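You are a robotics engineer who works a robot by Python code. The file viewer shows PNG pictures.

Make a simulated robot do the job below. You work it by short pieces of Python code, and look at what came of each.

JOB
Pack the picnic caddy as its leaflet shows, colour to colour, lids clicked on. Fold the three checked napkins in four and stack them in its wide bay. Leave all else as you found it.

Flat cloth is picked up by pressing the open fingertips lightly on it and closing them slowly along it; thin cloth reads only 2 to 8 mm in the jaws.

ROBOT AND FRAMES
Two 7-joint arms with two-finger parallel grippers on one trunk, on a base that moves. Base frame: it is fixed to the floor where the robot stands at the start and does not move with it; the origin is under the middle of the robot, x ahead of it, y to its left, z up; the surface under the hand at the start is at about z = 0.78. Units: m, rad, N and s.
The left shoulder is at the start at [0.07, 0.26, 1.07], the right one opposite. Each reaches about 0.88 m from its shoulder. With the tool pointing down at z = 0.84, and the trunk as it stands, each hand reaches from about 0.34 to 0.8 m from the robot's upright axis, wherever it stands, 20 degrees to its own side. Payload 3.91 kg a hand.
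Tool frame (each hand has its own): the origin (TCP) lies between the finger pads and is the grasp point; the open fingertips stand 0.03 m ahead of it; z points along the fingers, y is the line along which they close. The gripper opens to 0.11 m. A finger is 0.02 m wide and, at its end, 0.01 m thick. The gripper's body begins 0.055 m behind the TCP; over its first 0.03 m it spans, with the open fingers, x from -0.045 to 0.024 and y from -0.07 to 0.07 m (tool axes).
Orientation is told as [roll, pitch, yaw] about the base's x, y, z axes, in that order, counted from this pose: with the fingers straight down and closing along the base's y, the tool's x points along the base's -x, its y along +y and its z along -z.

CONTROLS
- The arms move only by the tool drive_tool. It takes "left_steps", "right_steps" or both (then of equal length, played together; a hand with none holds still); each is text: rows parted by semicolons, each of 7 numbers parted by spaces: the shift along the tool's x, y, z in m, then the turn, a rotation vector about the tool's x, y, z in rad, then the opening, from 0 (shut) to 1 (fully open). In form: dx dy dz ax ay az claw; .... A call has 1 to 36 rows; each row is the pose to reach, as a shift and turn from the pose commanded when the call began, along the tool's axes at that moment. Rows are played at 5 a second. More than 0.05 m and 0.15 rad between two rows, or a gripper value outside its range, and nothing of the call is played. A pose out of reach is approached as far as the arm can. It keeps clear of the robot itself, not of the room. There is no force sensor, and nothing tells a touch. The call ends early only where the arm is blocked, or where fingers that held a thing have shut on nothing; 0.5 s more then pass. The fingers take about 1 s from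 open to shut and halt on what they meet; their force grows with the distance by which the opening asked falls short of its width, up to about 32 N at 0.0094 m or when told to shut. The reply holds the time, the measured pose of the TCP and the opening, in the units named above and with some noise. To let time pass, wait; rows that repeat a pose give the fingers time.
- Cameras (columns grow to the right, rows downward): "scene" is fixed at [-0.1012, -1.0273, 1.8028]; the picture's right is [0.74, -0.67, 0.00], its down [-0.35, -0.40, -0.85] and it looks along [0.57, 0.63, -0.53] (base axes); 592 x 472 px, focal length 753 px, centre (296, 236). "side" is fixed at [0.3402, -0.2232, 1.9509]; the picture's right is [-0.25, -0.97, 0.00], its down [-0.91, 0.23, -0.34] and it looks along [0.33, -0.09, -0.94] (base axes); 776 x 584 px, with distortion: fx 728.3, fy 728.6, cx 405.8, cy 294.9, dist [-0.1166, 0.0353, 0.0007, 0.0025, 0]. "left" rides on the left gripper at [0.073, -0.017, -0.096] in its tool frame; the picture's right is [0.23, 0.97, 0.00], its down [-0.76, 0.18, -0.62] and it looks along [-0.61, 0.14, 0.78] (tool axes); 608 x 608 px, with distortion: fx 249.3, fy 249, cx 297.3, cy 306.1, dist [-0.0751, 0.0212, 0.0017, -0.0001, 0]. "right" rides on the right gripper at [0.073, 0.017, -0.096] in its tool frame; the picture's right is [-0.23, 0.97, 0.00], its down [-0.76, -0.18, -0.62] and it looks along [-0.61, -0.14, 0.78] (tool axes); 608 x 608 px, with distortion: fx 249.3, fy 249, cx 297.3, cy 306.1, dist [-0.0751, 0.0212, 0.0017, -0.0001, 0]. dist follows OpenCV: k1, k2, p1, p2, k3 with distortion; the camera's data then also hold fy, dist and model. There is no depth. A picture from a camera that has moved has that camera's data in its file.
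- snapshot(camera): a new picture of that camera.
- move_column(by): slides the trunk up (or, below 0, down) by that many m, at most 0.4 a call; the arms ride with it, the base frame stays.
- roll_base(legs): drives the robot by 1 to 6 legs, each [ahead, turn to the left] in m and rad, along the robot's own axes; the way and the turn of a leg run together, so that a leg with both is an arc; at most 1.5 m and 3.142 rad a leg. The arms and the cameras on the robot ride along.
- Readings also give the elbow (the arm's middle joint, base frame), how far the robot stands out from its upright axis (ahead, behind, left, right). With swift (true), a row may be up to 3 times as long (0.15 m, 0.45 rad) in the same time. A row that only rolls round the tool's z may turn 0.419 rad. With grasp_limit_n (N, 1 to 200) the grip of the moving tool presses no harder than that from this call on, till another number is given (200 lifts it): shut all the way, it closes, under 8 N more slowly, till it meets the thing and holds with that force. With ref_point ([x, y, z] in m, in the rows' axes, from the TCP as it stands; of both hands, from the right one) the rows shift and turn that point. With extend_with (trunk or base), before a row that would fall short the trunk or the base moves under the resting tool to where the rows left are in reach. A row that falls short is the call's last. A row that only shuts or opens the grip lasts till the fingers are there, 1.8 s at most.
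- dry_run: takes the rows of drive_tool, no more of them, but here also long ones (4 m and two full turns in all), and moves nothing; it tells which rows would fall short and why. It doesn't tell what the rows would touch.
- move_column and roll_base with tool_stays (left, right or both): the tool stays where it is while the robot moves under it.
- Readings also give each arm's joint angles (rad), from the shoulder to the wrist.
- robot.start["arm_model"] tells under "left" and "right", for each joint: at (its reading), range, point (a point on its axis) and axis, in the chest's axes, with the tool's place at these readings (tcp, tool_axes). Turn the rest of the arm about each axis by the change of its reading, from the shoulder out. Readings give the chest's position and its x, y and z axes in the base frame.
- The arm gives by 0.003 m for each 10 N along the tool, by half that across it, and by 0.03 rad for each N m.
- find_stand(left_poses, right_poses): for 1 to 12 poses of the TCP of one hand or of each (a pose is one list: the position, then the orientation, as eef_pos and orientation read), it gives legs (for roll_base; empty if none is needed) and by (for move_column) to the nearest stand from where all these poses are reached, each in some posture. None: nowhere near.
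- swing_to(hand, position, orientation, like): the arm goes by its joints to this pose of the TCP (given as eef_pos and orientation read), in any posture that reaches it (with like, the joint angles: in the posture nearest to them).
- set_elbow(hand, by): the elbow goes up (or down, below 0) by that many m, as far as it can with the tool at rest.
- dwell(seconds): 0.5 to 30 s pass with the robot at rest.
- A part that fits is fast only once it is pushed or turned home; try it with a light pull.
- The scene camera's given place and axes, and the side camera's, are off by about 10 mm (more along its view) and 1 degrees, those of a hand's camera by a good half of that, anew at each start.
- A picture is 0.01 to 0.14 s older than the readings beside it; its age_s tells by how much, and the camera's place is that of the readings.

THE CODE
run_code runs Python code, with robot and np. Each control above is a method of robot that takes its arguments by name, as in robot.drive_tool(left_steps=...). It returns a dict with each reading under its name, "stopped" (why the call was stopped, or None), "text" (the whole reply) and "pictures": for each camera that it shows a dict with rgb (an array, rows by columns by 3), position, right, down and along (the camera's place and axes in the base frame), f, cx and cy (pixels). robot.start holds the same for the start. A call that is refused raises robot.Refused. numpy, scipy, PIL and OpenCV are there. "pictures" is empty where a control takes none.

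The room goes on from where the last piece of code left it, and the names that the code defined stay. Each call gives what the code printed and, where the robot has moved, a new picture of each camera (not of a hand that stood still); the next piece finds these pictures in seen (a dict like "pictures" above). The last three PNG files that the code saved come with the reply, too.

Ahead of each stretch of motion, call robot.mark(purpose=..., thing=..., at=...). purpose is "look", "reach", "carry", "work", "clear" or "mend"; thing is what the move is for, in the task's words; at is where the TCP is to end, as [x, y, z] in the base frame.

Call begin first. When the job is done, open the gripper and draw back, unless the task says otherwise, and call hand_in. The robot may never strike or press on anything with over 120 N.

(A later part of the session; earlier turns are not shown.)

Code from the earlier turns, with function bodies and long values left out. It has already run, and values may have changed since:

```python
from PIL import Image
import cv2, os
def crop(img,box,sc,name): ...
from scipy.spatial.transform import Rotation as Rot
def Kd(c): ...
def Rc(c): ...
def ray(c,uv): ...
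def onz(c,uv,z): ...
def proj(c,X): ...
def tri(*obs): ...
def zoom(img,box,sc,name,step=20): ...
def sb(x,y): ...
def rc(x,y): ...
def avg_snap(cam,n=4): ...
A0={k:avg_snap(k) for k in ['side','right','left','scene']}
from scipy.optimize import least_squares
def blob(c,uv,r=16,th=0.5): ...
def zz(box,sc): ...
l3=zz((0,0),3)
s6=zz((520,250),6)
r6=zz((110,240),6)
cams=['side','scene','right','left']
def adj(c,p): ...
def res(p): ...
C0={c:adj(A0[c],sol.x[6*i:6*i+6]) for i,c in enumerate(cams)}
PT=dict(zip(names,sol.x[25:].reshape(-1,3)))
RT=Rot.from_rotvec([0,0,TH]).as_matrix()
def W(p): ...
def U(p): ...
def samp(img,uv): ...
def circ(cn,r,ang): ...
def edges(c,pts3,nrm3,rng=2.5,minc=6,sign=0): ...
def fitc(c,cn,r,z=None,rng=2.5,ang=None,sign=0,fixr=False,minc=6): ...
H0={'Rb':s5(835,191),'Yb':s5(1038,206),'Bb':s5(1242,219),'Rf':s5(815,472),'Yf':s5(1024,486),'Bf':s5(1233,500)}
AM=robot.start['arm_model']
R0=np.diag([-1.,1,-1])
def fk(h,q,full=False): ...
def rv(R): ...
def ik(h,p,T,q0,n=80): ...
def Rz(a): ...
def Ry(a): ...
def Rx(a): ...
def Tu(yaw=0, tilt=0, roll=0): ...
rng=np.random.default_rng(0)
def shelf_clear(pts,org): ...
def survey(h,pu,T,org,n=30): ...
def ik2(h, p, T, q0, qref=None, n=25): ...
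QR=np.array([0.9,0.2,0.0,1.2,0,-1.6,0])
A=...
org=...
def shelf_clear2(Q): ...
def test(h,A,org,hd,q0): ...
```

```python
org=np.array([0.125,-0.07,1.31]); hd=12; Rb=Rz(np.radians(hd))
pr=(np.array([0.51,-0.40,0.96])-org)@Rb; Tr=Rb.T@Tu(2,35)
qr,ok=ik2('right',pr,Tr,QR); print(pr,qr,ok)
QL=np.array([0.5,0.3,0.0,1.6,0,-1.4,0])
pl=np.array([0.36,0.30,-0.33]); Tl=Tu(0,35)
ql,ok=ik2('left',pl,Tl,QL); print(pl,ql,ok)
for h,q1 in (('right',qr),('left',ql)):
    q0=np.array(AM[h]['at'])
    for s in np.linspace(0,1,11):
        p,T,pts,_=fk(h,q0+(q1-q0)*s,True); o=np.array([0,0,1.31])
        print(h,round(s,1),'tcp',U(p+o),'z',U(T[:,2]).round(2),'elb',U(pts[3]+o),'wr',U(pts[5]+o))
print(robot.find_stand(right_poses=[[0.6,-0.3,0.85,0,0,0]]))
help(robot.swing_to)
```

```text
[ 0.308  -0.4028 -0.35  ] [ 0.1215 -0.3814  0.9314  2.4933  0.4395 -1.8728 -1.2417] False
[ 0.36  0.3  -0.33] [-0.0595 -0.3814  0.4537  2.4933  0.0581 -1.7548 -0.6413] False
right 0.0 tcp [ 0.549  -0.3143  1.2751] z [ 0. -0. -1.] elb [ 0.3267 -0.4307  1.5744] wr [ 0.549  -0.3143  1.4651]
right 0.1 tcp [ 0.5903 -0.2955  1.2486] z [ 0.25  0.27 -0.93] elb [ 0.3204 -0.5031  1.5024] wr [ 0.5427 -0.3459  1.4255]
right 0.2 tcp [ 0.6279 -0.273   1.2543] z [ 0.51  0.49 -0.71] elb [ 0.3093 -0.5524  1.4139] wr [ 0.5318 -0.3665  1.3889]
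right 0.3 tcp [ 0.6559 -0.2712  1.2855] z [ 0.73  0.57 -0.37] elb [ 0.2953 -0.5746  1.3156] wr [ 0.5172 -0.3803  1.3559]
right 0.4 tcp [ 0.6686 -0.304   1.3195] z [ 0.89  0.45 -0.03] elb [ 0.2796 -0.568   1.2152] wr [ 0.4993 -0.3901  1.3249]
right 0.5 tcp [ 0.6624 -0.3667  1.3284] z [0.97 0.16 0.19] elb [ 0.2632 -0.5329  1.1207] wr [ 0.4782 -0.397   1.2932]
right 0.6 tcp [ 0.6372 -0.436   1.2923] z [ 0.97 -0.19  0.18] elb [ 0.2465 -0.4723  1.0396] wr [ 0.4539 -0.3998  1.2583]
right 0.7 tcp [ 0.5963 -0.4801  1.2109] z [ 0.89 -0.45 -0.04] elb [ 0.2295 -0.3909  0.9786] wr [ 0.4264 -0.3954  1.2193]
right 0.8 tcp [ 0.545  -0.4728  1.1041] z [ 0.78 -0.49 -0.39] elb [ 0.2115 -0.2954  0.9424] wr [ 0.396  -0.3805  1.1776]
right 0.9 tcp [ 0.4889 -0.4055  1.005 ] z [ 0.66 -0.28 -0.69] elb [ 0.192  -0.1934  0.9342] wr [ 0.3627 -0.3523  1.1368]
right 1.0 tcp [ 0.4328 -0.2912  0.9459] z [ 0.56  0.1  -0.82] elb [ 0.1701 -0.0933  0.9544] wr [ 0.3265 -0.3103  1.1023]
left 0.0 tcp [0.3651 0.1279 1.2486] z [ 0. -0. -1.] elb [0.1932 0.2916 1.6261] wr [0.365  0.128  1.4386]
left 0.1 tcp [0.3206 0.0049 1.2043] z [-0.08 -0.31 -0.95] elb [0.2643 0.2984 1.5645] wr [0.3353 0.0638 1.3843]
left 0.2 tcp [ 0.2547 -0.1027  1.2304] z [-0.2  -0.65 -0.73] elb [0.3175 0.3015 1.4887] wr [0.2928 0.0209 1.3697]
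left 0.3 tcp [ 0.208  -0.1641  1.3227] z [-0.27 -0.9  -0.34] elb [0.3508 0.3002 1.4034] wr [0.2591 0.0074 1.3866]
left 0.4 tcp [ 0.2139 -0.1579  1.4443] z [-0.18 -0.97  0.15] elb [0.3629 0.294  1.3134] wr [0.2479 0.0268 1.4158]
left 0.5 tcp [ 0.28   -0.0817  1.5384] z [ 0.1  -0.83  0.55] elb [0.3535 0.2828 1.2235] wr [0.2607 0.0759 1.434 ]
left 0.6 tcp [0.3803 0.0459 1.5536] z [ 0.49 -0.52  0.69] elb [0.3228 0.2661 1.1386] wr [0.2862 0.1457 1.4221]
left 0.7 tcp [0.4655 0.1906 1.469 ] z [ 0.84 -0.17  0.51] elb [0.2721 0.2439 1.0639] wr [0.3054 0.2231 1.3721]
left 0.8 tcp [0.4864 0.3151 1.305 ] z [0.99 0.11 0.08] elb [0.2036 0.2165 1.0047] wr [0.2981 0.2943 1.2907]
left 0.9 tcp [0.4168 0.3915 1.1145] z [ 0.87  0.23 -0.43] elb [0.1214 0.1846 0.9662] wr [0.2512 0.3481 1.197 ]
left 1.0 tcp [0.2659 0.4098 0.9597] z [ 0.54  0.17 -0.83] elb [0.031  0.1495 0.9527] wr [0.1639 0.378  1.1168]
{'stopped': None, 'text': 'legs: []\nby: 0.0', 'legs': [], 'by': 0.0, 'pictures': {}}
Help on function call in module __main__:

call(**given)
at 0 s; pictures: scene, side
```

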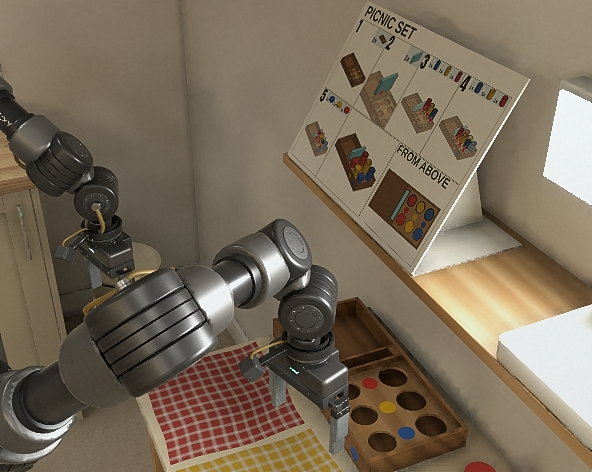

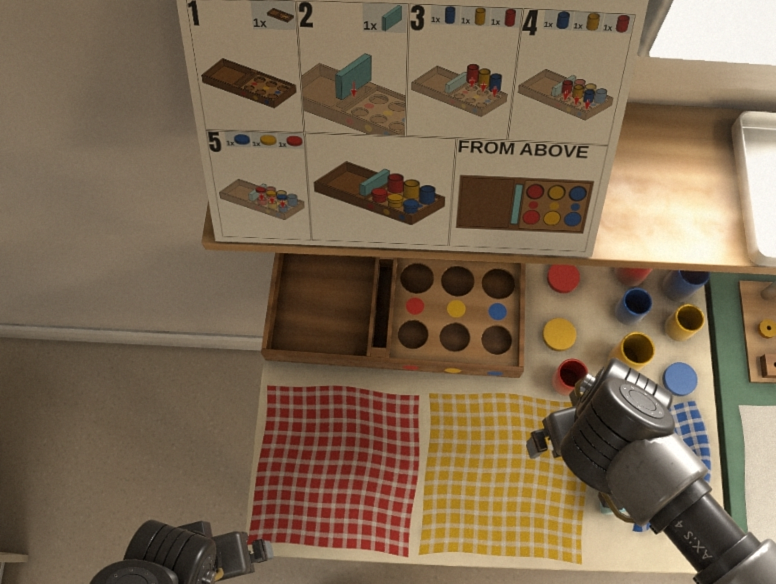

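```python
print('cab',onz(C0['left'],[(452,232),(607,360),(607,92)],0.08), onz(C0['scene'],[(34,182),(0,192)],0.9))
pr=np.array([0.50,-0.27,-0.32]); Tr=Rb.T@Tu(0,35)
qr,ok=ik2('right',pr,Tr,QR); print(pr,qr,ok,Rb@pr+org)
pl=np.array([0.48,0.30,-0.33]); Tl=Tu(0,35)
ql,ok=ik2('left',pl,Tl,QL); print(pl,ql,ok,Rb@pl+org)
for h,q1 in (('right',qr),):
    q0=np.array(AM[h]['at'])
    for s in np.linspace(0,1,11):
        p,T,pts,_=fk(h,q0+(q1-q0)*s,True); o=np.array([0,0,1.31])
        print(h,round(s,1),'tcp',U(p+o),'z',U(T[:,2]).round(2),'elb',U(pts[3]+o),'wr',U(pts[5]+o))
```

```text
cab [[0.5579 0.7256 0.08  ]
 [1.0785 2.3176 0.08  ]
 [0.0282 0.9268 0.08  ]] [[0.5393 0.6844 0.9   ]
 [0.4519 0.6898 0.9   ]]
[ 0.5  -0.27 -0.32] [ 0.2171  0.3308 -0.3524  2.232   0.1995 -1.8105  0.428 ] True [ 0.6702 -0.2301  0.99  ]
[ 0.48  0.3  -0.33] [ 0.0991  0.1753 -0.1178  2.2763  0.4943 -1.7689 -0.2968] True [0.5321 0.3232 0.98  ]
right 0.0 tcp [ 0.549  -0.3143  1.2751] z [ 0. -0. -1.] elb [ 0.3267 -0.4307  1.5744] wr [ 0.549  -0.3143  1.4651]
right 0.1 tcp [ 0.5845 -0.335   1.2323] z [ 0.2   0.13 -0.97] elb [ 0.3195 -0.4896  1.5214] wr [ 0.5467 -0.3603  1.4168]
right 0.2 tcp [ 0.6168 -0.3405  1.1938] z [ 0.4   0.25 -0.88] elb [ 0.3114 -0.5344  1.457 ] wr [ 0.5412 -0.3882  1.3614]
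right 0.3 tcp [ 0.6443 -0.3358  1.162 ] z [ 0.58  0.32 -0.75] elb [ 0.3037 -0.563   1.3843] wr [ 0.5339 -0.3971  1.3039]
right 0.4 tcp [ 0.6651 -0.3254  1.1361] z [ 0.73  0.33 -0.59] elb [ 0.2973 -0.5738  1.3071] wr [ 0.5255 -0.3878  1.249 ]
right 0.5 tcp [ 0.6771 -0.3116  1.1126] z [ 0.84  0.27 -0.46] elb [ 0.2927 -0.5663  1.2294] wr [ 0.5166 -0.362   1.2009]
right 0.6 tcp [ 0.6787 -0.2934  1.0876] z [ 0.9   0.16 -0.4 ] elb [ 0.29   -0.5409  1.1551] wr [ 0.507  -0.323   1.1633]
right 0.7 tcp [ 0.6688 -0.2669  1.0591] z [ 0.91  0.04 -0.42] elb [ 0.2888 -0.4989  1.0883] wr [ 0.4962 -0.2742  1.1383]
right 0.8 tcp [ 0.6462 -0.2269  1.0288] z [ 0.85 -0.04 -0.52] elb [ 0.2883 -0.4424  1.0324] wr [ 0.4838 -0.2199  1.1272]
right 0.9 tcp [ 0.6101 -0.1702  1.0028] z [ 0.74 -0.03 -0.67] elb [ 0.2875 -0.3743  0.9901] wr [ 0.4691 -0.1641  1.13  ]
right 1.0 tcp [ 0.5597 -0.0982  0.99  ] z [ 0.57  0.06 -0.82] elb [ 0.285  -0.2981  0.9635] wr [ 0.4514 -0.1104  1.1456]
at 0 s; pictures: none, as the robot has not moved
```

```python
from scipy.spatial.transform import Slerp
def ori2R(o): return Rot.from_euler('xyz',o).as_matrix()@R0
def R2ori(R): return Rot.from_matrix(R@R0.T).as_euler('xyz').tolist()
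ST={'last':robot.start}; CMD={}; GR={'left':1.0,'right':1.0}
def meas(h,r=None):
    r=r or ST['last']; return np.array(r[h+'_eef_pos']),ori2R(r[h+'_orientation'])
def TU(R):
    e=Rot.from_matrix(RT.T@R@R0.T).as_euler('xyz',degrees=True); return np.round([e[2],-e[1],e[0]],2)
def rep(r,hs=('right',)):
    ST['last']=r
    print('t',r.get('clock'),'stopped',r['stopped'],'chest',U(r['chest position']),'base',r['robot x, y, heading'])
    for h in hs:
        p,R=meas(h,r); print(' ',h,'uvz',U(p),'yaw/tilt/roll',TU(R),'gap',r[h+'_finger_gap'],'q',r[h+'_joint angles'],'elb',U(r[h+'_elbow']), ('err',U(p-CMD[h][0])) if h in CMD else '')
    return r
robot.mark(purpose='reach',thing='cool pack',at=W([0.549,-0.406,0.85]).tolist())
r=rep(robot.move_column(by=0.24),('right','left'))
pr=np.array([0.475,-0.26,-0.335]); Tr=Rb.T@Tu(0,32)
qr,ok=ik2('right',pr,Tr,QR); print(qr,ok)
r=rep(robot.swing_to(hand='right',position=(pr+r['chest position']).tolist(),orientation=R2ori(Tr),like=qr.tolist()))
print(r['text'])
```

```text
t 3.3 stopped None chest [ 0.0003 -0.0004  1.3105] base [0.0002, 0.0021, 0.006]
  right uvz [ 0.5493 -0.315   1.2738] yaw/tilt/roll [18.42 -0.    0.  ] gap 0.11 q [-0.271, 2.388, 0.279, 1.906, -1.168, 0.693, 2.286] elb [ 0.3272 -0.4317  1.574 ] 
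  left uvz [0.3654 0.1272 1.2472] yaw/tilt/roll [18.53 -0.11  0.  ] gap 0.11 q [2.608, -0.052, -2.155, 1.997, -0.555, 0.709, -2.599] elb [0.1949 0.2915 1.626 ] 
[ 0.1742  0.3399 -0.3872  2.2666  0.1958 -1.8444  0.4734] True
t 7.9 stopped None chest [ 0.0003 -0.0001  1.31  ] base [0.0002, 0.0021, 0.006]
  right uvz [ 0.5333 -0.0968  0.9754] yaw/tilt/roll [ 6.33 32.03  0.  ] gap 0.11 q [0.18, 0.346, -0.394, 2.267, 0.201, -1.848, 0.478] elb [ 0.2728 -0.3065  0.961 ] 
clock: 7.9
left_eef_pos: [0.387, 0.0053, 1.2481]
left_orientation: [0.0, 0.0, 0.002]
left_finger_gap: 0.11
left_joint angles: [2.609, -0.051, -2.155, 1.995, -0.555, 0.712, -2.599]
left_elbow: [0.276, 0.215, 1.626]
right_eef_pos: [0.4754, -0.2604, 0.9754]
right_orientation: [0.0, -0.559, -0.211]
right_finger_gap: 0.11
right_joint angles: [0.18, 0.346, -0.394, 2.267, 0.201, -1.848, 0.478]
right_elbow: [0.162, -0.377, 0.961]
trunk travel left (down, up): [-0.82, 0.12]
robot x, y, heading: [0.0002, 0.0021, 0.006]
stands out: [0.51, 0.28, 0.32, 0.45]
chest position: [0.0002, -0.0002, 1.31]
chest axes: [[1.0, 0.0, -0.0001], [0.0, 1.0, 0.0002], [0.0001, -0.0002, 1.0]]
at 8 s; pictures: scene, right, left, side
```

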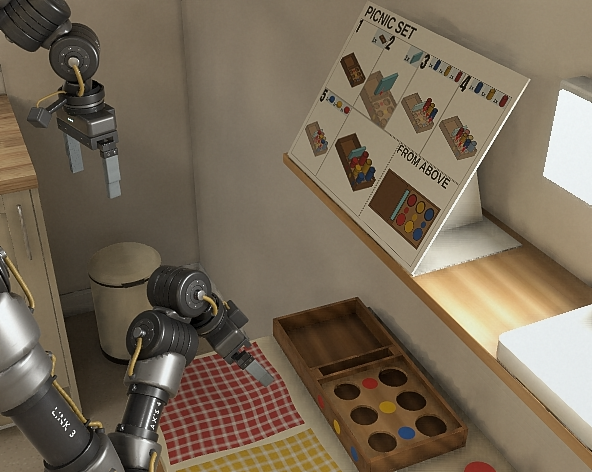

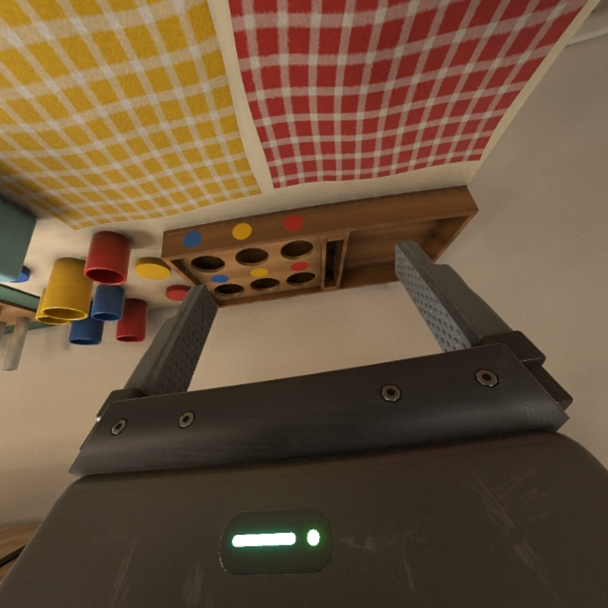

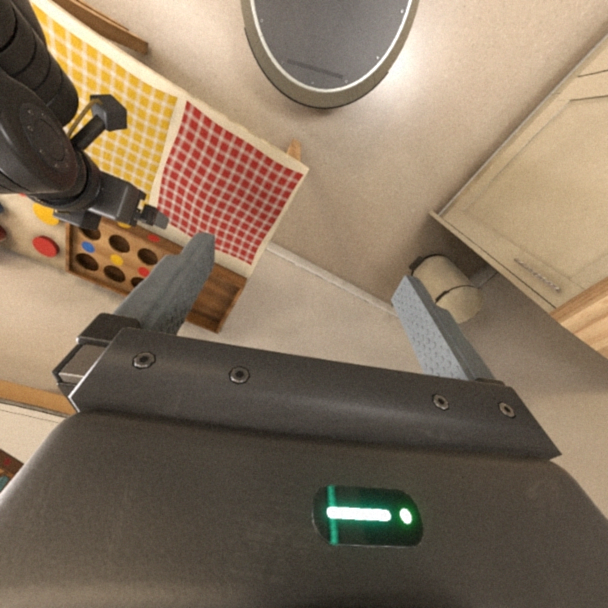

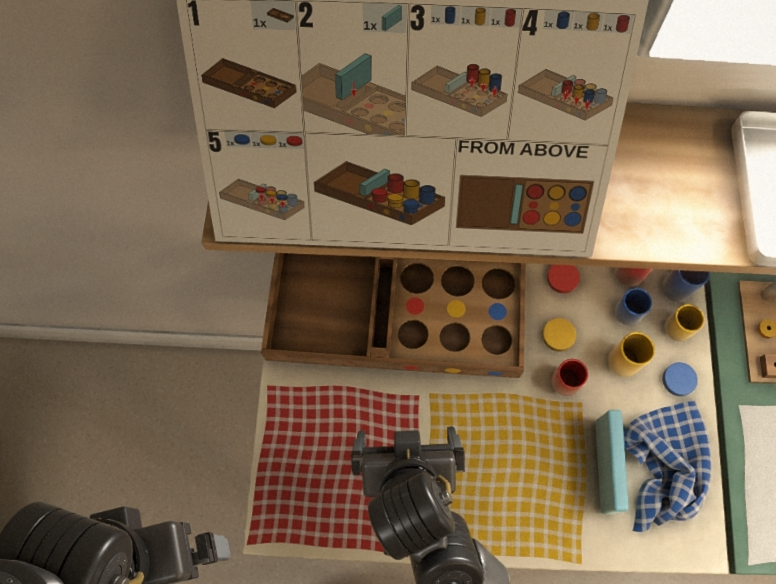

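```python
A1={k:avg_snap(k) for k in ['side','right','left','scene']}
for h in ('right','left'):
    p,R=meas(h); c=A1[h]; print(h,(c['position']-p)@R, R.T@Rc(c))
    p,R=meas(h,robot.start); c=A0[h]; print(h,(c['position']-p)@R, R.T@Rc(c))
pl=np.array([0.46,0.33,-0.34]); Tl=Tu(0,32)
ql,ok=ik2('left',pl,Tl,QL); print(ql,ok)
robot.mark(purpose='clear',thing='left hand, ready for the napkins',at=(pl+ST['last']['chest position']).tolist())
try:
    r=rep(robot.swing_to(hand='left',position=(pl+ST['last']['chest position']).tolist(),orientation=R2ori(Tl),like=ql.tolist()),('left','right'))
except robot.Refused as e: print('refused',e)
zoom(A1['side']['rgb'],(570,340,740,560),6,'a.png',10)
```

```text
right [ 0.072   0.0178 -0.0948] [[-0.2272 -0.7621 -0.6063]
 [ 0.9739 -0.1768 -0.1427]
 [ 0.0016 -0.6229  0.7823]]
right [ 0.0715  0.0175 -0.0952] [[-0.2271 -0.7616 -0.6069]
 [ 0.9739 -0.1773 -0.1419]
 [ 0.0005 -0.6233  0.782 ]]
left [ 0.073  -0.016  -0.0962] [[ 0.2268 -0.7619 -0.6068]
 [ 0.974   0.1773  0.1414]
 [-0.0002 -0.623   0.7822]]
left [ 0.0731 -0.0162 -0.0962] [[ 0.2269 -0.7618 -0.6068]
 [ 0.9739  0.1777  0.1411]
 [ 0.0003 -0.623   0.7822]]
[ 0.0667  0.1566 -0.0102  2.2864  0.5547 -1.8252 -0.4566] True
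refused it found no way there; nothing moved
at 8 s; pictures: scene, side, a.png
```

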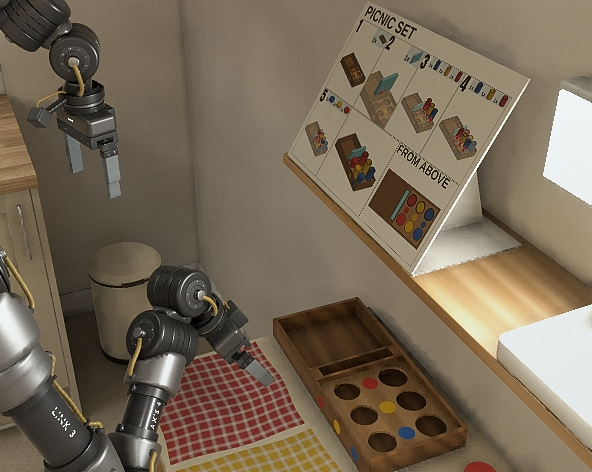

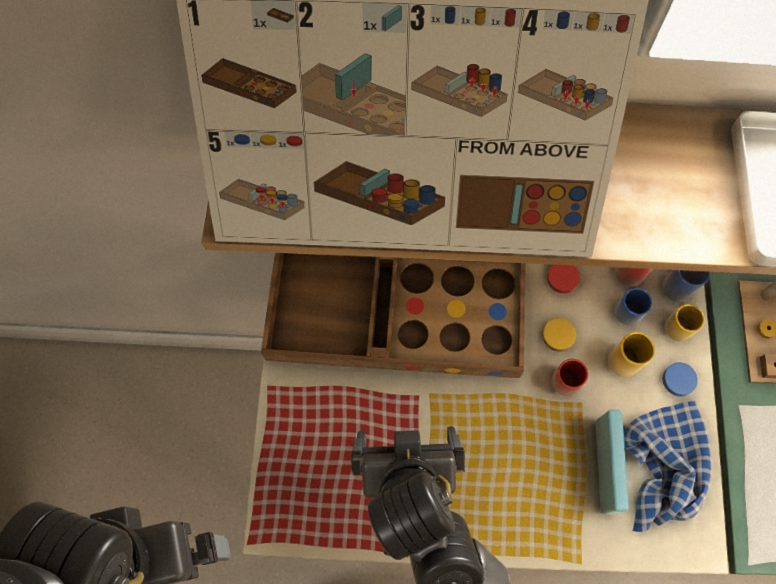

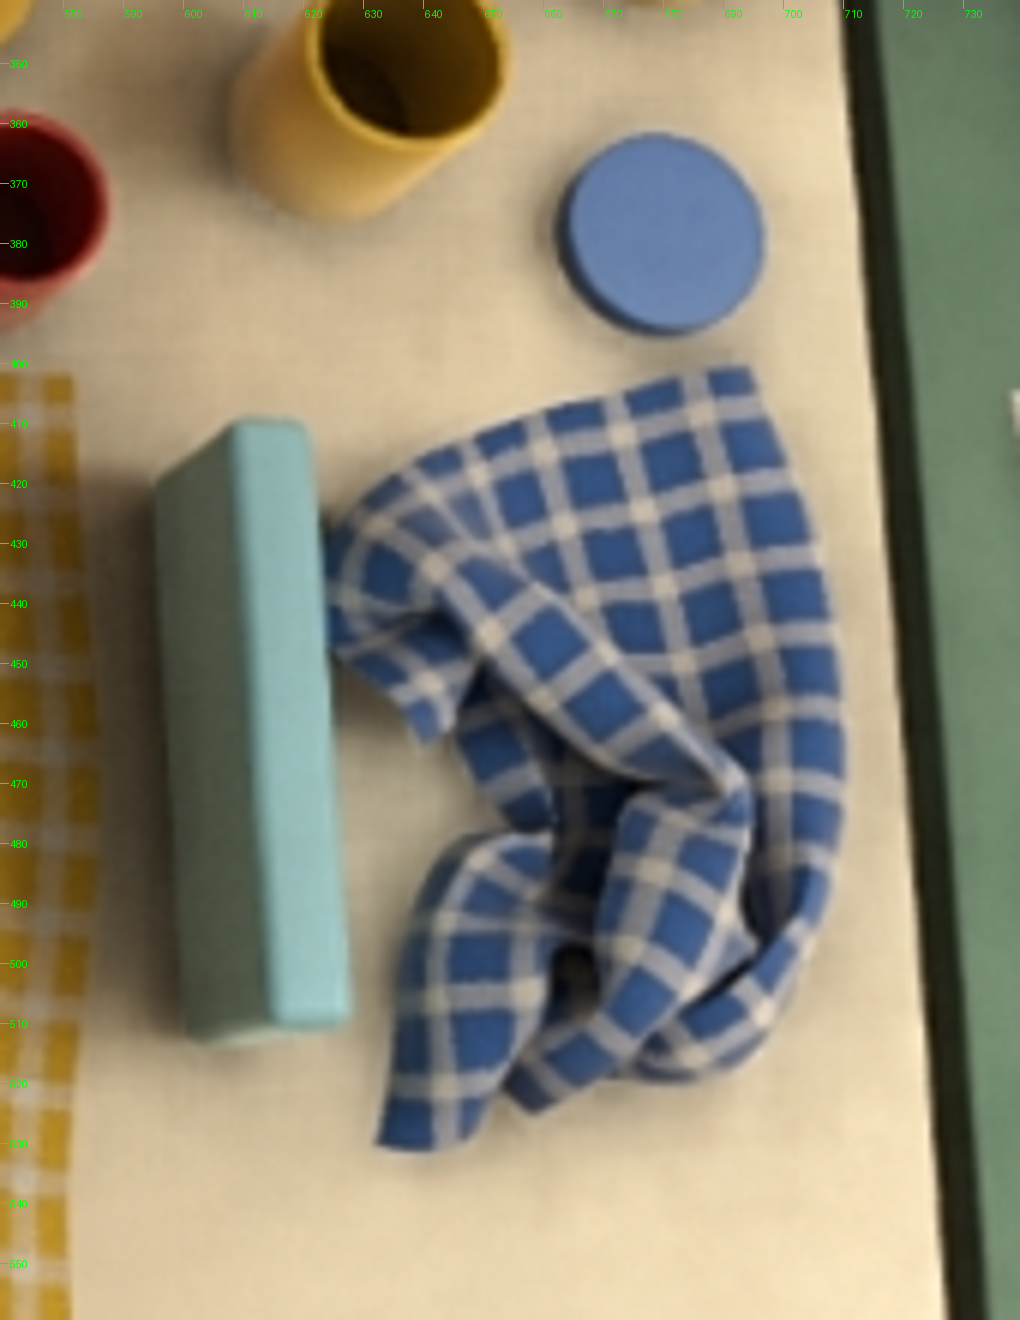

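```python
robot.mark(purpose='reach',thing='cool pack',at=W([0.549,-0.406,0.85]).tolist())
r=rep(robot.roll_base(legs=[[0,-0.8325],[0.143,0],[0,0.721]]),('right','left')); print(r['chest axes'],r['stands out'])
A2={k:avg_snap(k) for k in ['side','right','left']}; A2['r']=r
```

```text
t 13.5 stopped None chest [ 0.1251 -0.0711  1.31  ] base [0.0971, -0.1067, -0.115]
  right uvz [ 0.643  -0.23    0.9751] yaw/tilt/roll [-0.49 31.91 -0.11] gap 0.11 q [0.18, 0.346, -0.394, 2.265, 0.201, -1.85, 0.478] elb [ 0.3601 -0.4071  0.961 ] 
  left uvz [0.5031 0.0127 1.2482] yaw/tilt/roll [11.72 -0.    0.  ] gap 0.11 q [2.609, -0.051, -2.155, 1.995, -0.557, 0.714, -2.601] elb [0.3511 0.196  1.626 ] 
[[0.9931, -0.1176, -0.0003], [0.1177, 0.9931, 0.0007], [0.0002, -0.0007, 1.0]] [0.51, 0.28, 0.32, 0.45]
at 13 s; pictures: scene, right, left, side
```

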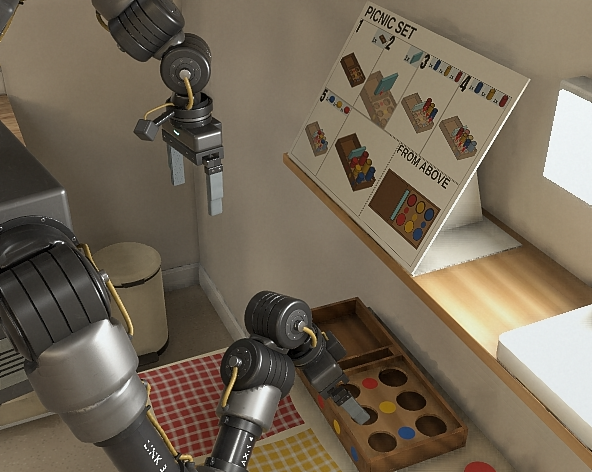

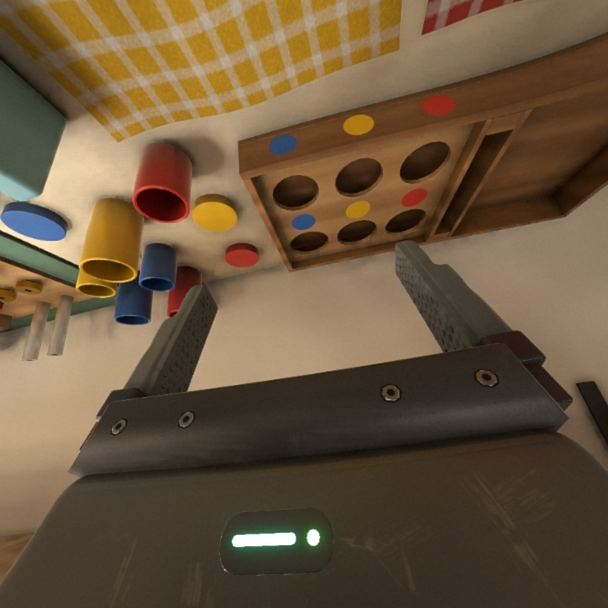

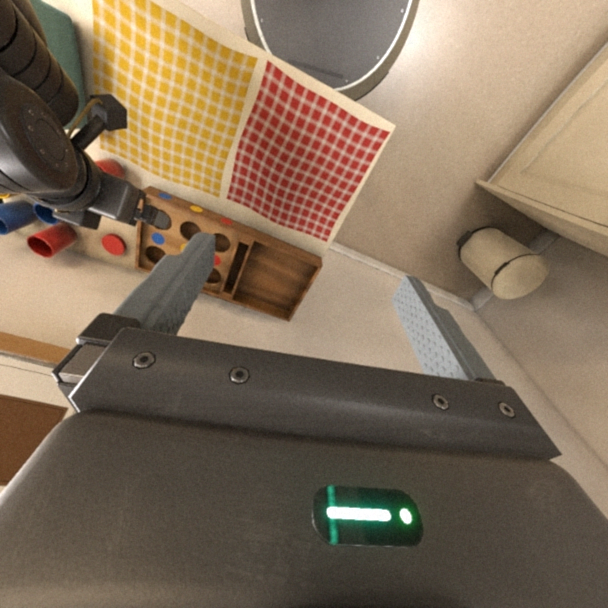

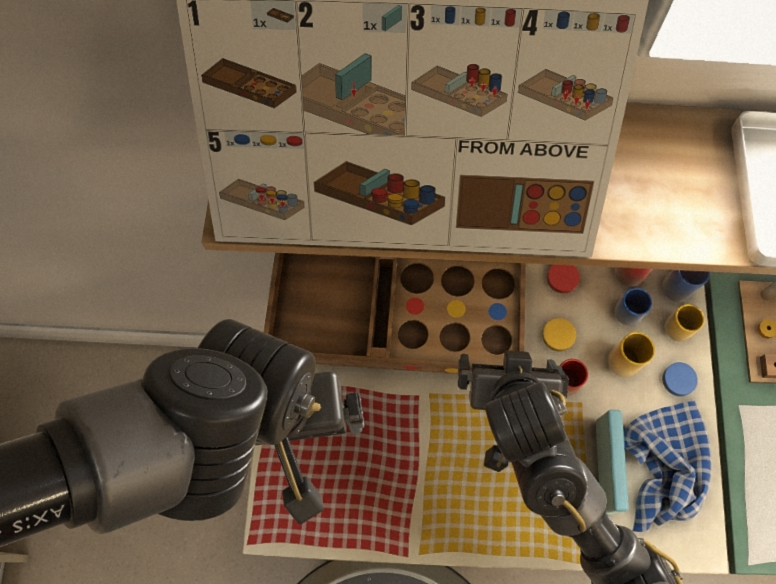

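```python
HE={k:np.zeros(6) for k in cams}
def cor(c,p):
    c=dict(c); R=Rc(c); c['position']=np.array(c['position'])+R@p[:3]; R=R@cv2.Rodrigues(np.array(p[3:6]))[0]; c['right'],c['down'],c['along']=R.T; return c
for k in cams:
    R=Rc(A0[k]); HE[k]=np.r_[R.T@(C0[k]['position']-A0[k]['position']),rv(R.T@Rc(C0[k]))]
ZT=0.7767
def ortho(c,ub,vb,z,res=0.0005):
    us=np.arange(ub[1],ub[0],-res); vs=np.arange(vb[1],vb[0],-res)
    G=np.stack(np.broadcast_arrays(us[:,None],vs[None,:],z+0*us[:,None]),-1).reshape(-1,3)
    K,d=Kd(c); Y=(W(G)-c['position'])@Rc(c); x=Y[:,0]/Y[:,2]; y=Y[:,1]/Y[:,2]; r2=x*x+y*y
    f=1+d[0]*r2+d[1]*r2*r2
    X=K[0,0]*(x*f+2*d[2]*x*y+d[3]*(r2+2*x*x))+K[0,2]; Yp=K[1,1]*(y*f+d[2]*(r2+2*y*y)+2*d[3]*x*y)+K[1,2]
    X[Y[:,2]<=0]=-9
    return cv2.remap(c['rgb'],X.reshape(len(us),-1).astype(np.float32),Yp.reshape(len(us),-1).astype(np.float32),cv2.INTER_CUBIC)
def circfeat(c,cn,r,nrm=(0,0,1),rng=4,sign=0):
    nrm=np.array(nrm,float); e1=np.cross(nrm,[0.3,0.9,0.1]); e1/=np.linalg.norm(e1); e2=np.cross(nrm,e1)
    ang=np.linspace(0,2*np.pi,60,endpoint=False); D=np.outer(np.cos(ang),e1)+np.outer(np.sin(ang),e2); cn=np.array(cn,float); r0=r
    for it in range(4):
        E=edges(c,cn+r*D,D,rng if it<2 else 1.5,sign=sign)
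        if len(E)<30: return None
        v=ray(c,E); o=c['position']; Q=o+v*(((cn-o)@nrm)/(v@nrm))[:,None]-cn; Q=np.c_[Q@e1,Q@e2]
        s=least_squares(lambda p:(np.linalg.norm(Q-p[:2],axis=1)-p[2])/0.0003,[0,0,r],loss='cauchy',x_scale=.001)
        cn=cn+s.x[0]*e1+s.x[1]*e2; r=s.x[2]
    if len(E)<50 or np.percentile(abs(s.fun),80)>2.0 or abs(r-r0)>0.0012: return None
    return proj(c,cn),r
VIEWS=[('side',A1['side']),('scene',A1['scene']),('right',A0['right']),('right',A1['right']),('right',A2['right']),('left',A0['left']),('left',A1['left']),('left',A2['left'])]
nu=W([1,0,0])
FE={'dotR':(0.015,(0,0,1)),'dotY':(0.015,(0,0,1)),'dotB':(0.015,(0,0,1)),'fR':(0.013,nu),'fY':(0.013,nu),'fB':(0.013,nu)}
def gather():
    OB={}
    ref=cor(VIEWS[0][1],HE['side']); Oref=ortho(ref,(0.38,0.66),(-0.38,0.16),ZT+.001)
    def g(im):
        a=im.astype(np.float32); a=a[...,2]/(a[...,0]+10); return cv2.GaussianBlur(a,(0,0),1.5)
    Gref=g(Oref)
    for vi,(k,c0) in enumerate(VIEWS):
        c=cor(c0,HE[k])
        for n,(r,nr) in FE.items():
            uv=proj(c,PT[n])
            if not(10<uv[0]<c['rgb'].shape[1]-10 and 10<uv[1]<c['rgb'].shape[0]-10): continue
            f=circfeat(c,PT[n],r,nr)
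            if f is not None: OB.setdefault(n,{})[vi]=f[0]
        if vi==0: continue
        G=g(ortho(c,(0.38,0.66),(-0.38,0.16),ZT+.001))
        for u in (0.425,0.49,0.555,0.62):
            for v in (-0.34,-0.28,-0.21,-0.15,-0.07,-0.01,0.055,0.115):
                i=int(round((0.66-u)/.0005)); j=int(round((0.16-v)/.0005)); t=Gref[i-40:i+41,j-40:j+41]; w=G[i-56:i+57,j-56:j+57]
                if w.shape!=(113,113): continue
                m=cv2.matchTemplate(w,t,cv2.TM_CCOEFF_NORMED); a,b=np.unravel_index(m.argmax(),m.shape)
                if m[a,b]<0.88 or a in(0,32) or b in (0,32): continue
                da=(m[a-1,b]-m[a+1,b])/(2*(m[a-1,b]-2*m[a,b]+m[a+1,b])); db=(m[a,b-1]-m[a,b+1])/(2*(m[a,b-1]-2*m[a,b]+m[a,b+1]))
                n='g%.3f_%.3f'%(u,v); PT.setdefault(n,W([u,v,ZT+.001]))
                OB.setdefault(n,{0:proj(ref,W([u,v,ZT+.001]))})[vi]=proj(c,W([u-(a+da-16)*.0005,v-(b+db-16)*.0005,ZT+.001]))
    return {n:o for n,o in OB.items() if len(o)>1}
def BA(OB):
    global ZT
    ns=list(OB); nv=len(VIEWS)
    idx=[[ (i,OB[n][vi]) for i,n in enumerate(ns) if vi in OB[n]] for vi in range(nv)]
    isg=np.array([n[0]=='g' for n in ns])
    def res(p):
        r=[]; he=p[:24].reshape(4,6); pv=p[24:24+6*nv].reshape(nv,6); zt=p[24+6*nv]; X=p[25+6*nv:].reshape(-1,3)
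        for i in range(4):
            s=(0.007,0.012) if i<2 else (0.0035,0.006); r+=[he[i,:3]/s[0],he[i,3:]/s[1]]
        for vi,(k,c0) in enumerate(VIEWS):
            s=(0.0005,0.0008) if k in('left','right') else (1e-5,1e-5); r+=[pv[vi,:3]/s[0],pv[vi,3:]/s[1]]
            if idx[vi]:
                c=cor(c0,he[cams.index(k)]+pv[vi]); r.append(((proj(c,X[[a for a,b in idx[vi]]])-np.array([b for a,b in idx[vi]]))/0.25).ravel())
        r+=[(X[isg,2]-zt-.001)/.0004,[(zt-0.78)/.006]]
        return np.concatenate(r)
    s=least_squares(res,np.r_[np.concatenate([HE[k] for k in cams]),np.zeros(6*nv),ZT,np.array([PT[n] for n in ns]).ravel()],loss='soft_l1',x_scale=0.001,max_nfev=25)
    for i,k in enumerate(cams): HE[k]=s.x[6*i:6*i+6].copy()
    ZT=s.x[24+6*nv]
    for n,x in zip(ns,s.x[25+6*nv:].reshape(-1,3)): PT[n]=x
    cov=np.linalg.inv(s.jac.T@s.jac); sd=np.sqrt(np.diag(cov))
    print('cost',s.cost,len(s.fun),'ZT',ZT,'+-',sd[24+6*nv],[len(i) for i in idx]); print(s.x[:24].reshape(4,6)); print(sd[:24].reshape(4,6)); print(s.x[24:24+6*nv].reshape(nv,6))
for it in range(2):
    OB=gather(); BA(OB)
for n in FE: print(n,U(PT[n]),list(OB.get(n,{})))
```

```text
cost 10.8003577987024 375 ZT 0.7801577294446174 +- 0.00175608719313712 [27, 11, 25, 18, 9, 12, 14, 23]
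[[-0.0008  0.0027  0.0052 -0.0019  0.0011  0.0049]
 [-0.0006  0.0036 -0.0006  0.0031  0.0053 -0.0009]
 [ 0.0007 -0.0014 -0.0027  0.0047  0.0043  0.007 ]
 [-0.0038  0.0038 -0.001  -0.0019 -0.0152 -0.0004]]
[[0.0047 0.0049 0.0026 0.0043 0.0038 0.0022]
 [0.0047 0.005  0.003  0.0034 0.0034 0.0021]
 [0.0024 0.0013 0.0016 0.0021 0.0017 0.0017]
 [0.0026 0.0019 0.0016 0.0018 0.0019 0.0018]]
[[-0.      0.      0.     -0.      0.      0.    ]
 [-0.      0.     -0.      0.      0.     -0.    ]
 [-0.0001 -0.      0.0001  0.0002 -0.0001 -0.0001]
 [ 0.0001  0.0001  0.     -0.0002  0.0002  0.0001]
 [ 0.     -0.0001 -0.0002  0.     -0.      0.0001]
 [-0.0001 -0.0002  0.0001  0.0001  0.      0.0001]
 [-0.0001  0.0001 -0.0001 -0.0001 -0.0002 -0.0001]
 [ 0.0001  0.0002 -0.     -0.0001  0.0001  0.    ]]
cost 10.443438751536466 375 ZT 0.780162936584798 +- 0.0017571173333694701 [27, 11, 25, 18, 9, 12, 14, 23]
[[-0.0009  0.0026  0.0053 -0.002   0.0011  0.0051]
 [-0.0006  0.0039 -0.0005  0.0034  0.0053 -0.0008]
 [ 0.0008 -0.0014 -0.0027  0.0048  0.0043  0.0071]
 [-0.0036  0.0039 -0.001  -0.0018 -0.0154 -0.0003]]
[[0.0047 0.0049 0.0026 0.0042 0.0038 0.0022]
 [0.0047 0.005  0.003  0.0034 0.0034 0.0021]
 [0.0023 0.0013 0.0015 0.0021 0.0017 0.0017]
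 [0.0025 0.0019 0.0016 0.0018 0.0019 0.0018]]
[[-0.      0.      0.     -0.      0.      0.    ]
 [-0.      0.     -0.      0.      0.     -0.    ]
 [-0.0001 -0.      0.0001  0.0002 -0.0002 -0.0001]
 [ 0.0001  0.0001  0.     -0.0001  0.0002  0.0001]
 [ 0.     -0.0001 -0.0001  0.      0.      0.0001]
 [-0.0001 -0.0002  0.0001  0.0001  0.      0.0001]
 [-0.0001  0.0001 -0.0001 -0.0001 -0.0002 -0.0001]
 [ 0.0002  0.0002 -0.     -0.0001  0.0001  0.    ]]
dotR [ 0.7842 -0.0917  0.8126] [0, 1, 2, 3, 4]
dotY [ 0.7839 -0.1596  0.8125] [0, 1, 2, 3, 4, 5, 6]
dotB [ 0.7833 -0.2277  0.8127] [0, 1, 2, 3, 4, 6, 7]
fR [ 0.6818 -0.0909  0.8044] [3, 4, 5]
fY [ 0.6815 -0.159   0.8043] [2, 3, 4, 5, 7]
fB [ 0.6811 -0.227   0.8043] [1, 2, 3, 4]
at 13 s; pictures: none, as the robot has not moved
```

```python
from PIL import ImageDraw
def over(c,box,sc,name,lines=(),pts=(),step=10):
    zoom(c['rgb'],box,sc,name,step); im=Image.open(name); d=ImageDraw.Draw(im)
    f=lambda X:[tuple(a) for a in (np.atleast_2d(proj(c,X))+.5-np.array(box[:2]))*sc]
    for L in lines: d.line(f(np.array(L)),fill=(0,255,255),width=1)
    for p in pts:
        x,y=f(np.array(p))[0]; d.ellipse([x-3,y-3,x+3,y+3],outline=(255,0,255))
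    im.save(name)
# mean told mount
MT={}
for h in ('right','left'):
    L=[(meas(h,robot.start),A0[h]),(meas(h,A2['r']),A2[h])]
    t=np.mean([(c['position']-p)@R for (p,R),c in L],0); Rm=Rot.from_matrix([R.T@Rc(c) for (p,R),c in L]).mean().as_matrix()
    print(h,[(c['position']-p)@R for (p,R),c in L]); MT[h]=(t,Rm)
def toolcam(h,c0):
    c=dict(c0); c['position']=MT[h][0]; c['right'],c['down'],c['along']=MT[h][1].T; return cor(c,HE[h])
def fl(g=0.11):
    return [[(x,s*g/2,z) for x,z in ((.01,-.03),(.01,0),(.01,.03),(-.01,.03),(-.01,0),(-.01,-.03))] for s in(-1,1)]+[[(.01,s*g/2,.03),(.01,s*(g/2+.01),.03),(.01,s*(g/2+.01),0)] for s in (-1,1)]
over(toolcam('right',A1['right']),(110,220,520,420),3.6,'a.png',fl())
over(toolcam('left',A1['left']),(90,210,500,410),3.6,'b.png',fl())
```

```text
right [array([ 0.0715,  0.0175, -0.0952]), array([ 0.072 ,  0.0177, -0.0948])]
left [array([ 0.0731, -0.0162, -0.0962]), array([ 0.0732, -0.0163, -0.0963])]
at 13 s; pictures: a.png, b.png
```

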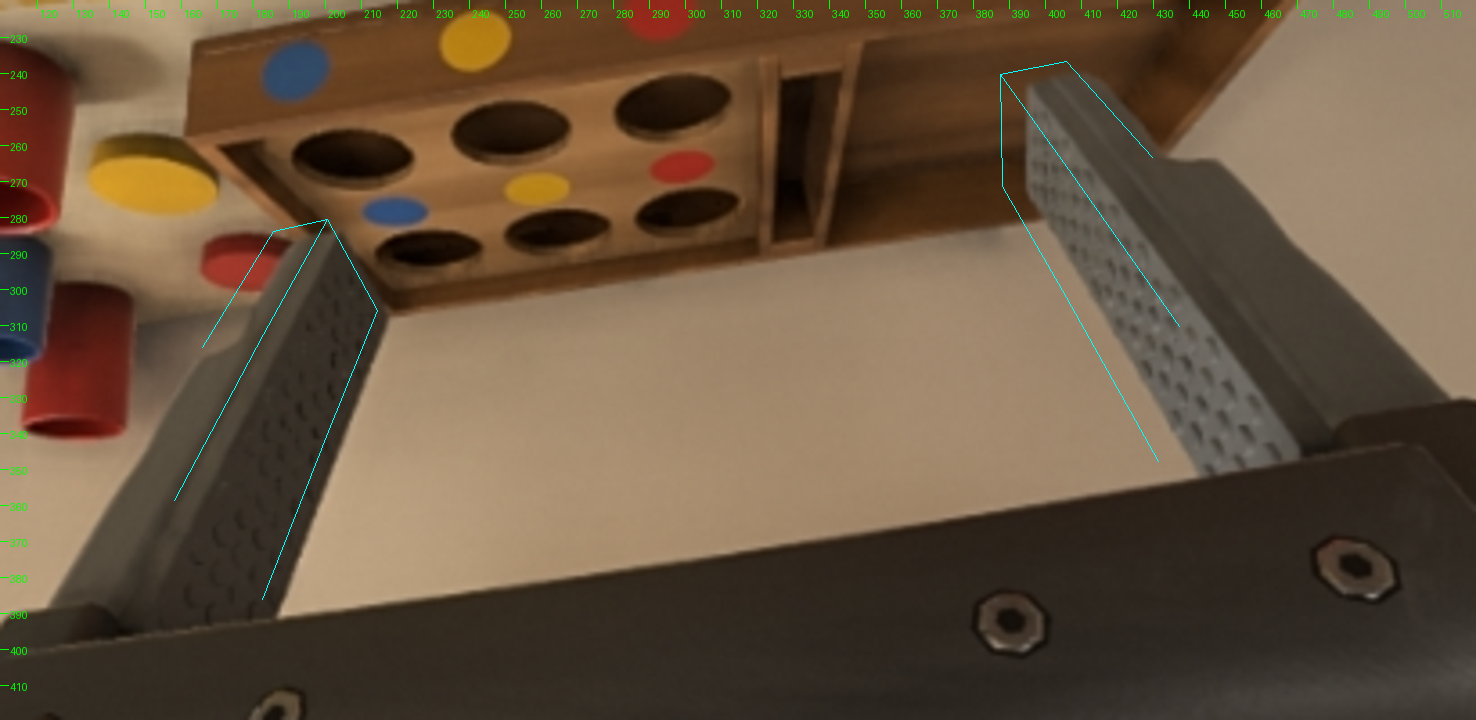

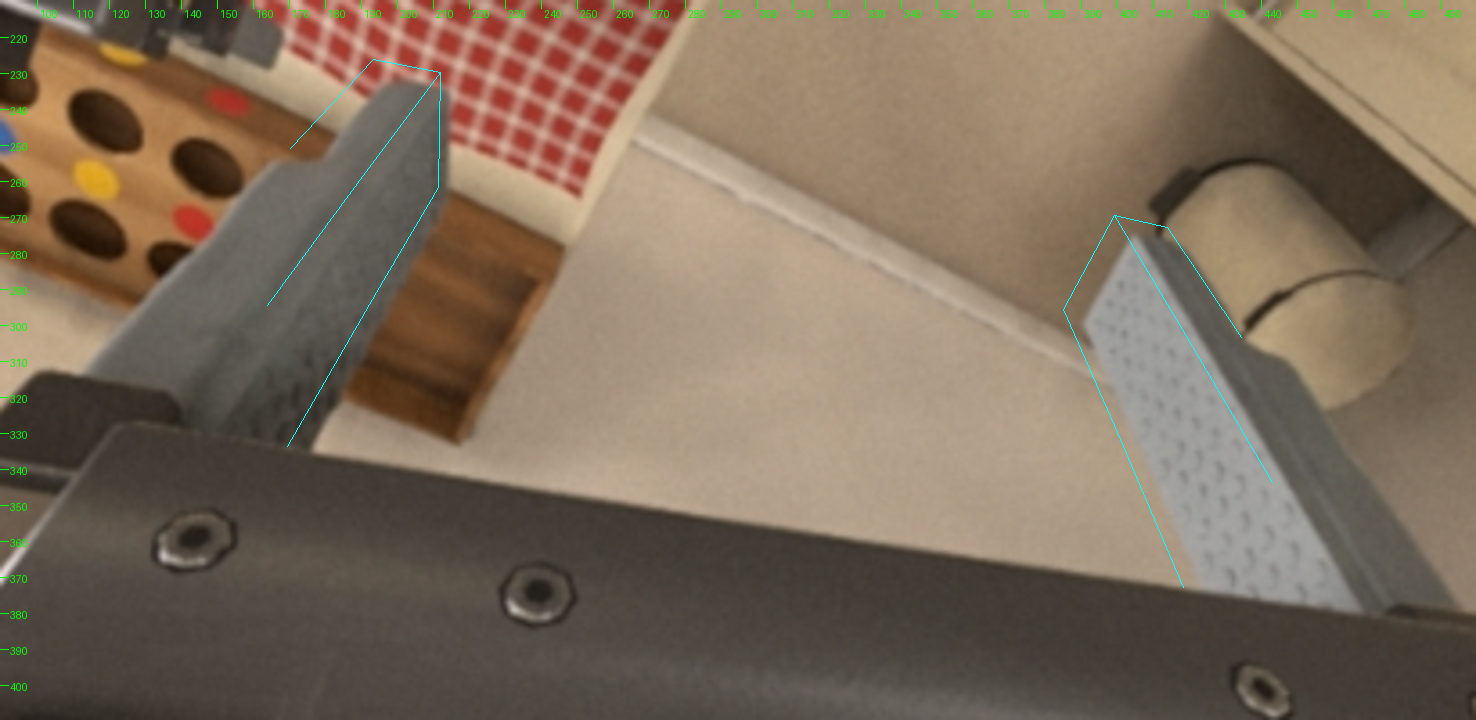

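```python
FO={'right':[(204.2,283.8),(217.5,308.2),(395.1,243.0),(394.7,272.5)],'left':[(214.3,234.3),(214,263.7),(404.2,274.8),(390.9,299.2)]}
def BA(OB):
    global ZT
    ns=list(OB); nv=len(VIEWS)
    idx=[[ (i,OB[n][vi]) for i,n in enumerate(ns) if vi in OB[n]] for vi in range(nv)]
    isg=np.array([n[0]=='g' for n in ns]); o=24+6*nv
    def res(p):
        r=[]; he=p[:24].reshape(4,6); pv=p[24:o].reshape(nv,6); zt=p[o]; fg=p[o+1:o+4]; X=p[o+4:].reshape(-1,3)
        for i in range(4):
            s=(0.007,0.012) if i<2 else (0.0035,0.008); r+=[he[i,:3]/s[0],he[i,3:]/s[1]]
        for vi,(k,c0) in enumerate(VIEWS):
            s=(0.0005,0.0008) if k in('left','right') else (1e-5,1e-5); r+=[pv[vi,:3]/s[0],pv[vi,3:]/s[1]]
            if idx[vi]:
                c=cor(c0,he[cams.index(k)]+pv[vi]); r.append(((proj(c,X[[a for a,b in idx[vi]]])-np.array([b for a,b in idx[vi]]))/0.25).ravel())
        for h in FO:
            c=dict(A0[h]); c['position']=MT[h][0]; c['right'],c['down'],c['along']=MT[h][1].T; c=cor(c,he[cams.index(h)])
            F=np.array([(sx*(.01+fg[0]),sy*(.055+fg[1]),.03+fg[2]) for sy in(-1,1) for sx in (1,-1)])
            r.append(((proj(c,F)-FO[h])/0.6).ravel())
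        r+=[(X[isg,2]-zt-.001)/.0004,[(zt-0.78)/.006],fg/0.0005]
        return np.concatenate(r)
    s=least_squares(res,np.r_[np.concatenate([HE[k] for k in cams]),np.zeros(6*nv),ZT,0,0,0,np.array([PT[n] for n in ns]).ravel()],loss='soft_l1',x_scale=0.001,max_nfev=25)
    for i,k in enumerate(cams): HE[k]=s.x[6*i:6*i+6].copy()
    ZT=s.x[o]
    for n,x in zip(ns,s.x[o+4:].reshape(-1,3)): PT[n]=x
    cov=np.linalg.inv(s.jac.T@s.jac); sd=np.sqrt(np.diag(cov))
    print('cost',s.cost,len(s.fun),'ZT',ZT,'+-',sd[o],'fg',s.x[o+1:o+4],[len(i) for i in idx]); print(s.x[:24].reshape(4,6)); print(sd[12:24].reshape(2,6))
OB=gather(); BA(OB)
for n in FE: print(n,U(PT[n]),list(OB.get(n,{})))
def CC(k,c0): return cor(c0,HE[k])
def multifit(views,cn,r,z=None,fixr=False,rng=3,sign=0,ang=None,verbose=False):
    cn=np.array(cn,float)
    if ang is None: ang=np.linspace(0,2*np.pi,72,endpoint=False)
    for it in range(4):
        Es=[edges(c,circ(cn,r,ang),circ([0,0,0],1,ang),rng if it<2 else 1.25,sign=sign) for c in views]
        Vs=[(c['position'],ray(c,E),np.linalg.norm(cn-c['position'])/c['f']) for c,E in zip(views,Es) if len(E)>5]
        def f(p):
            out=[]
            for o,v,px in Vs:
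                zz_=p[2] if z is None else z
                Q=o+v*((zz_-o[2])/v[:,2])[:,None]; d=Q[:,:2]-p[:2]; n=np.linalg.norm(d,axis=1); dn=d/n[:,None]
                fs=np.sqrt(1-((dn*v[:,:2]).sum(1))**2)
                out.append((n-(r if fixr else p[3]))*fs/px/0.3)
            return np.concatenate(out)
        s=least_squares(f,np.r_[cn,r],loss='cauchy',x_scale=.001); cn=s.x[:3].copy(); r=r if fixr else s.x[3]
        if z is not None: cn[2]=z
    return cn,r,[len(E) for E in Es],round(float(np.median(abs(s.fun))*.3),2)
sd=CC('side',A1['side']); r0=CC('right',A0['right']); r1=CC('right',A1['right']); r2=CC('right',A2['right'])
OBJ={}
for n,uv,z,r in [('potR',s6(321,736),0.834,0.0225),('potB',s6(708,305),0.834,0.0225),('potY',s6(1020,405),0.834,0.0225),('cupY',s6(709,592),0.862,0.025),('lidR',s6(263,160),0.79,0.027),('lidY',s6(239,500),0.79,0.027),('lidB',s6(966,772),0.79,0.027)]:
    f=multifit([sd,r2],onz(sd,uv,z),r); OBJ[n]=f[:2]; print(n,U(f[0]),f[1:])
for k,uv in H0.items():
    f=multifit([sd,r2],onz(sd,uv,0.812),0.0275 if k[1]=='b' else .0248,sign=1,z=0.812); OBJ[k]=f[:2]; print(k,U(f[0]),f[1:])
aa=np.linspace(0,2*np.pi,60)
over(r2,(0,100,280,340),5.4,'a.png',[circ(*OBJ[n],aa) for n in OBJ])
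over(r2,(220,60,608,290),4,'b.png',[circ(*OBJ[n],aa) for n in OBJ])
```

```text
cost 13.237923554219481 394 ZT 0.7780155573770887 +- 0.0008572935024080346 fg [-0.0006  0.0005 -0.0002] [27, 11, 25, 18, 9, 12, 14, 23]
[[ 0.0005  0.0034  0.0075 -0.0019  0.0026  0.0052]
 [ 0.      0.006  -0.0014  0.0026  0.0059 -0.0005]
 [-0.0022 -0.0029 -0.0013  0.0049  0.0038  0.0073]
 [-0.006   0.0015  0.0003 -0.0019 -0.0163 -0.0003]]
[[0.0003 0.0005 0.0008 0.0021 0.0014 0.0012]
 [0.0003 0.0005 0.0009 0.0016 0.0013 0.0013]]
dotR [ 0.7845 -0.0948  0.8104] [0, 1, 2, 3, 4]
dotY [ 0.7841 -0.1627  0.8104] [0, 1, 2, 3, 4, 5, 6]
dotB [ 0.7836 -0.2308  0.8105] [0, 1, 2, 3, 4, 6, 7]
fR [ 0.6821 -0.0939  0.8023] [3, 4, 5]
fY [ 0.6817 -0.162   0.8022] [2, 3, 4, 5, 7]
fB [ 0.6813 -0.2301  0.8022] [1, 2, 3, 4]
potR [ 0.6796 -0.3485  0.8368] (np.float64(0.02080407444312922), [65, 69], 0.12)
potB [ 0.8062 -0.4564  0.8368] (np.float64(0.020694783349184957), [72, 72], 0.16)
potY [ 0.7836 -0.5419  0.8365] (np.float64(0.02065829710967055), [72, 71], 0.17)
cupY [ 0.7197 -0.4458  0.8605] (np.float64(0.023662978379481166), [72, 72], 0.11)
lidR [ 0.8615 -0.3451  0.7906] (np.float64(0.027084377235034023), [51, 70], 0.09)
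lidY [ 0.7581 -0.3372  0.7908] (np.float64(0.027065569248965582), [72, 72], 0.08)
lidB [ 0.6939 -0.5378  0.791 ] (np.float64(0.02719141944506796), [69, 70], 0.09)
Rb [ 0.832  -0.0957  0.812 ] (np.float64(0.027751724089779946), [70, 43], 0.26)
Yb [ 0.8315 -0.1632  0.812 ] (np.float64(0.027680600520610114), [72, 63], 0.24)
Bb [ 0.8317 -0.2306  0.812 ] (np.float64(0.027355478344047182), [72, 62], 0.3)
Rf [ 0.7347 -0.0953  0.812 ] (np.float64(0.0247069012388156), [72, 72], 0.22)
Yf [ 0.7343 -0.1627  0.812 ] (np.float64(0.024781404834127285), [72, 72], 0.21)
Bf [ 0.734  -0.2302  0.812 ] (np.float64(0.024731095240090536), [72, 72], 0.2)
at 13 s; pictures: a.png, b.png
```

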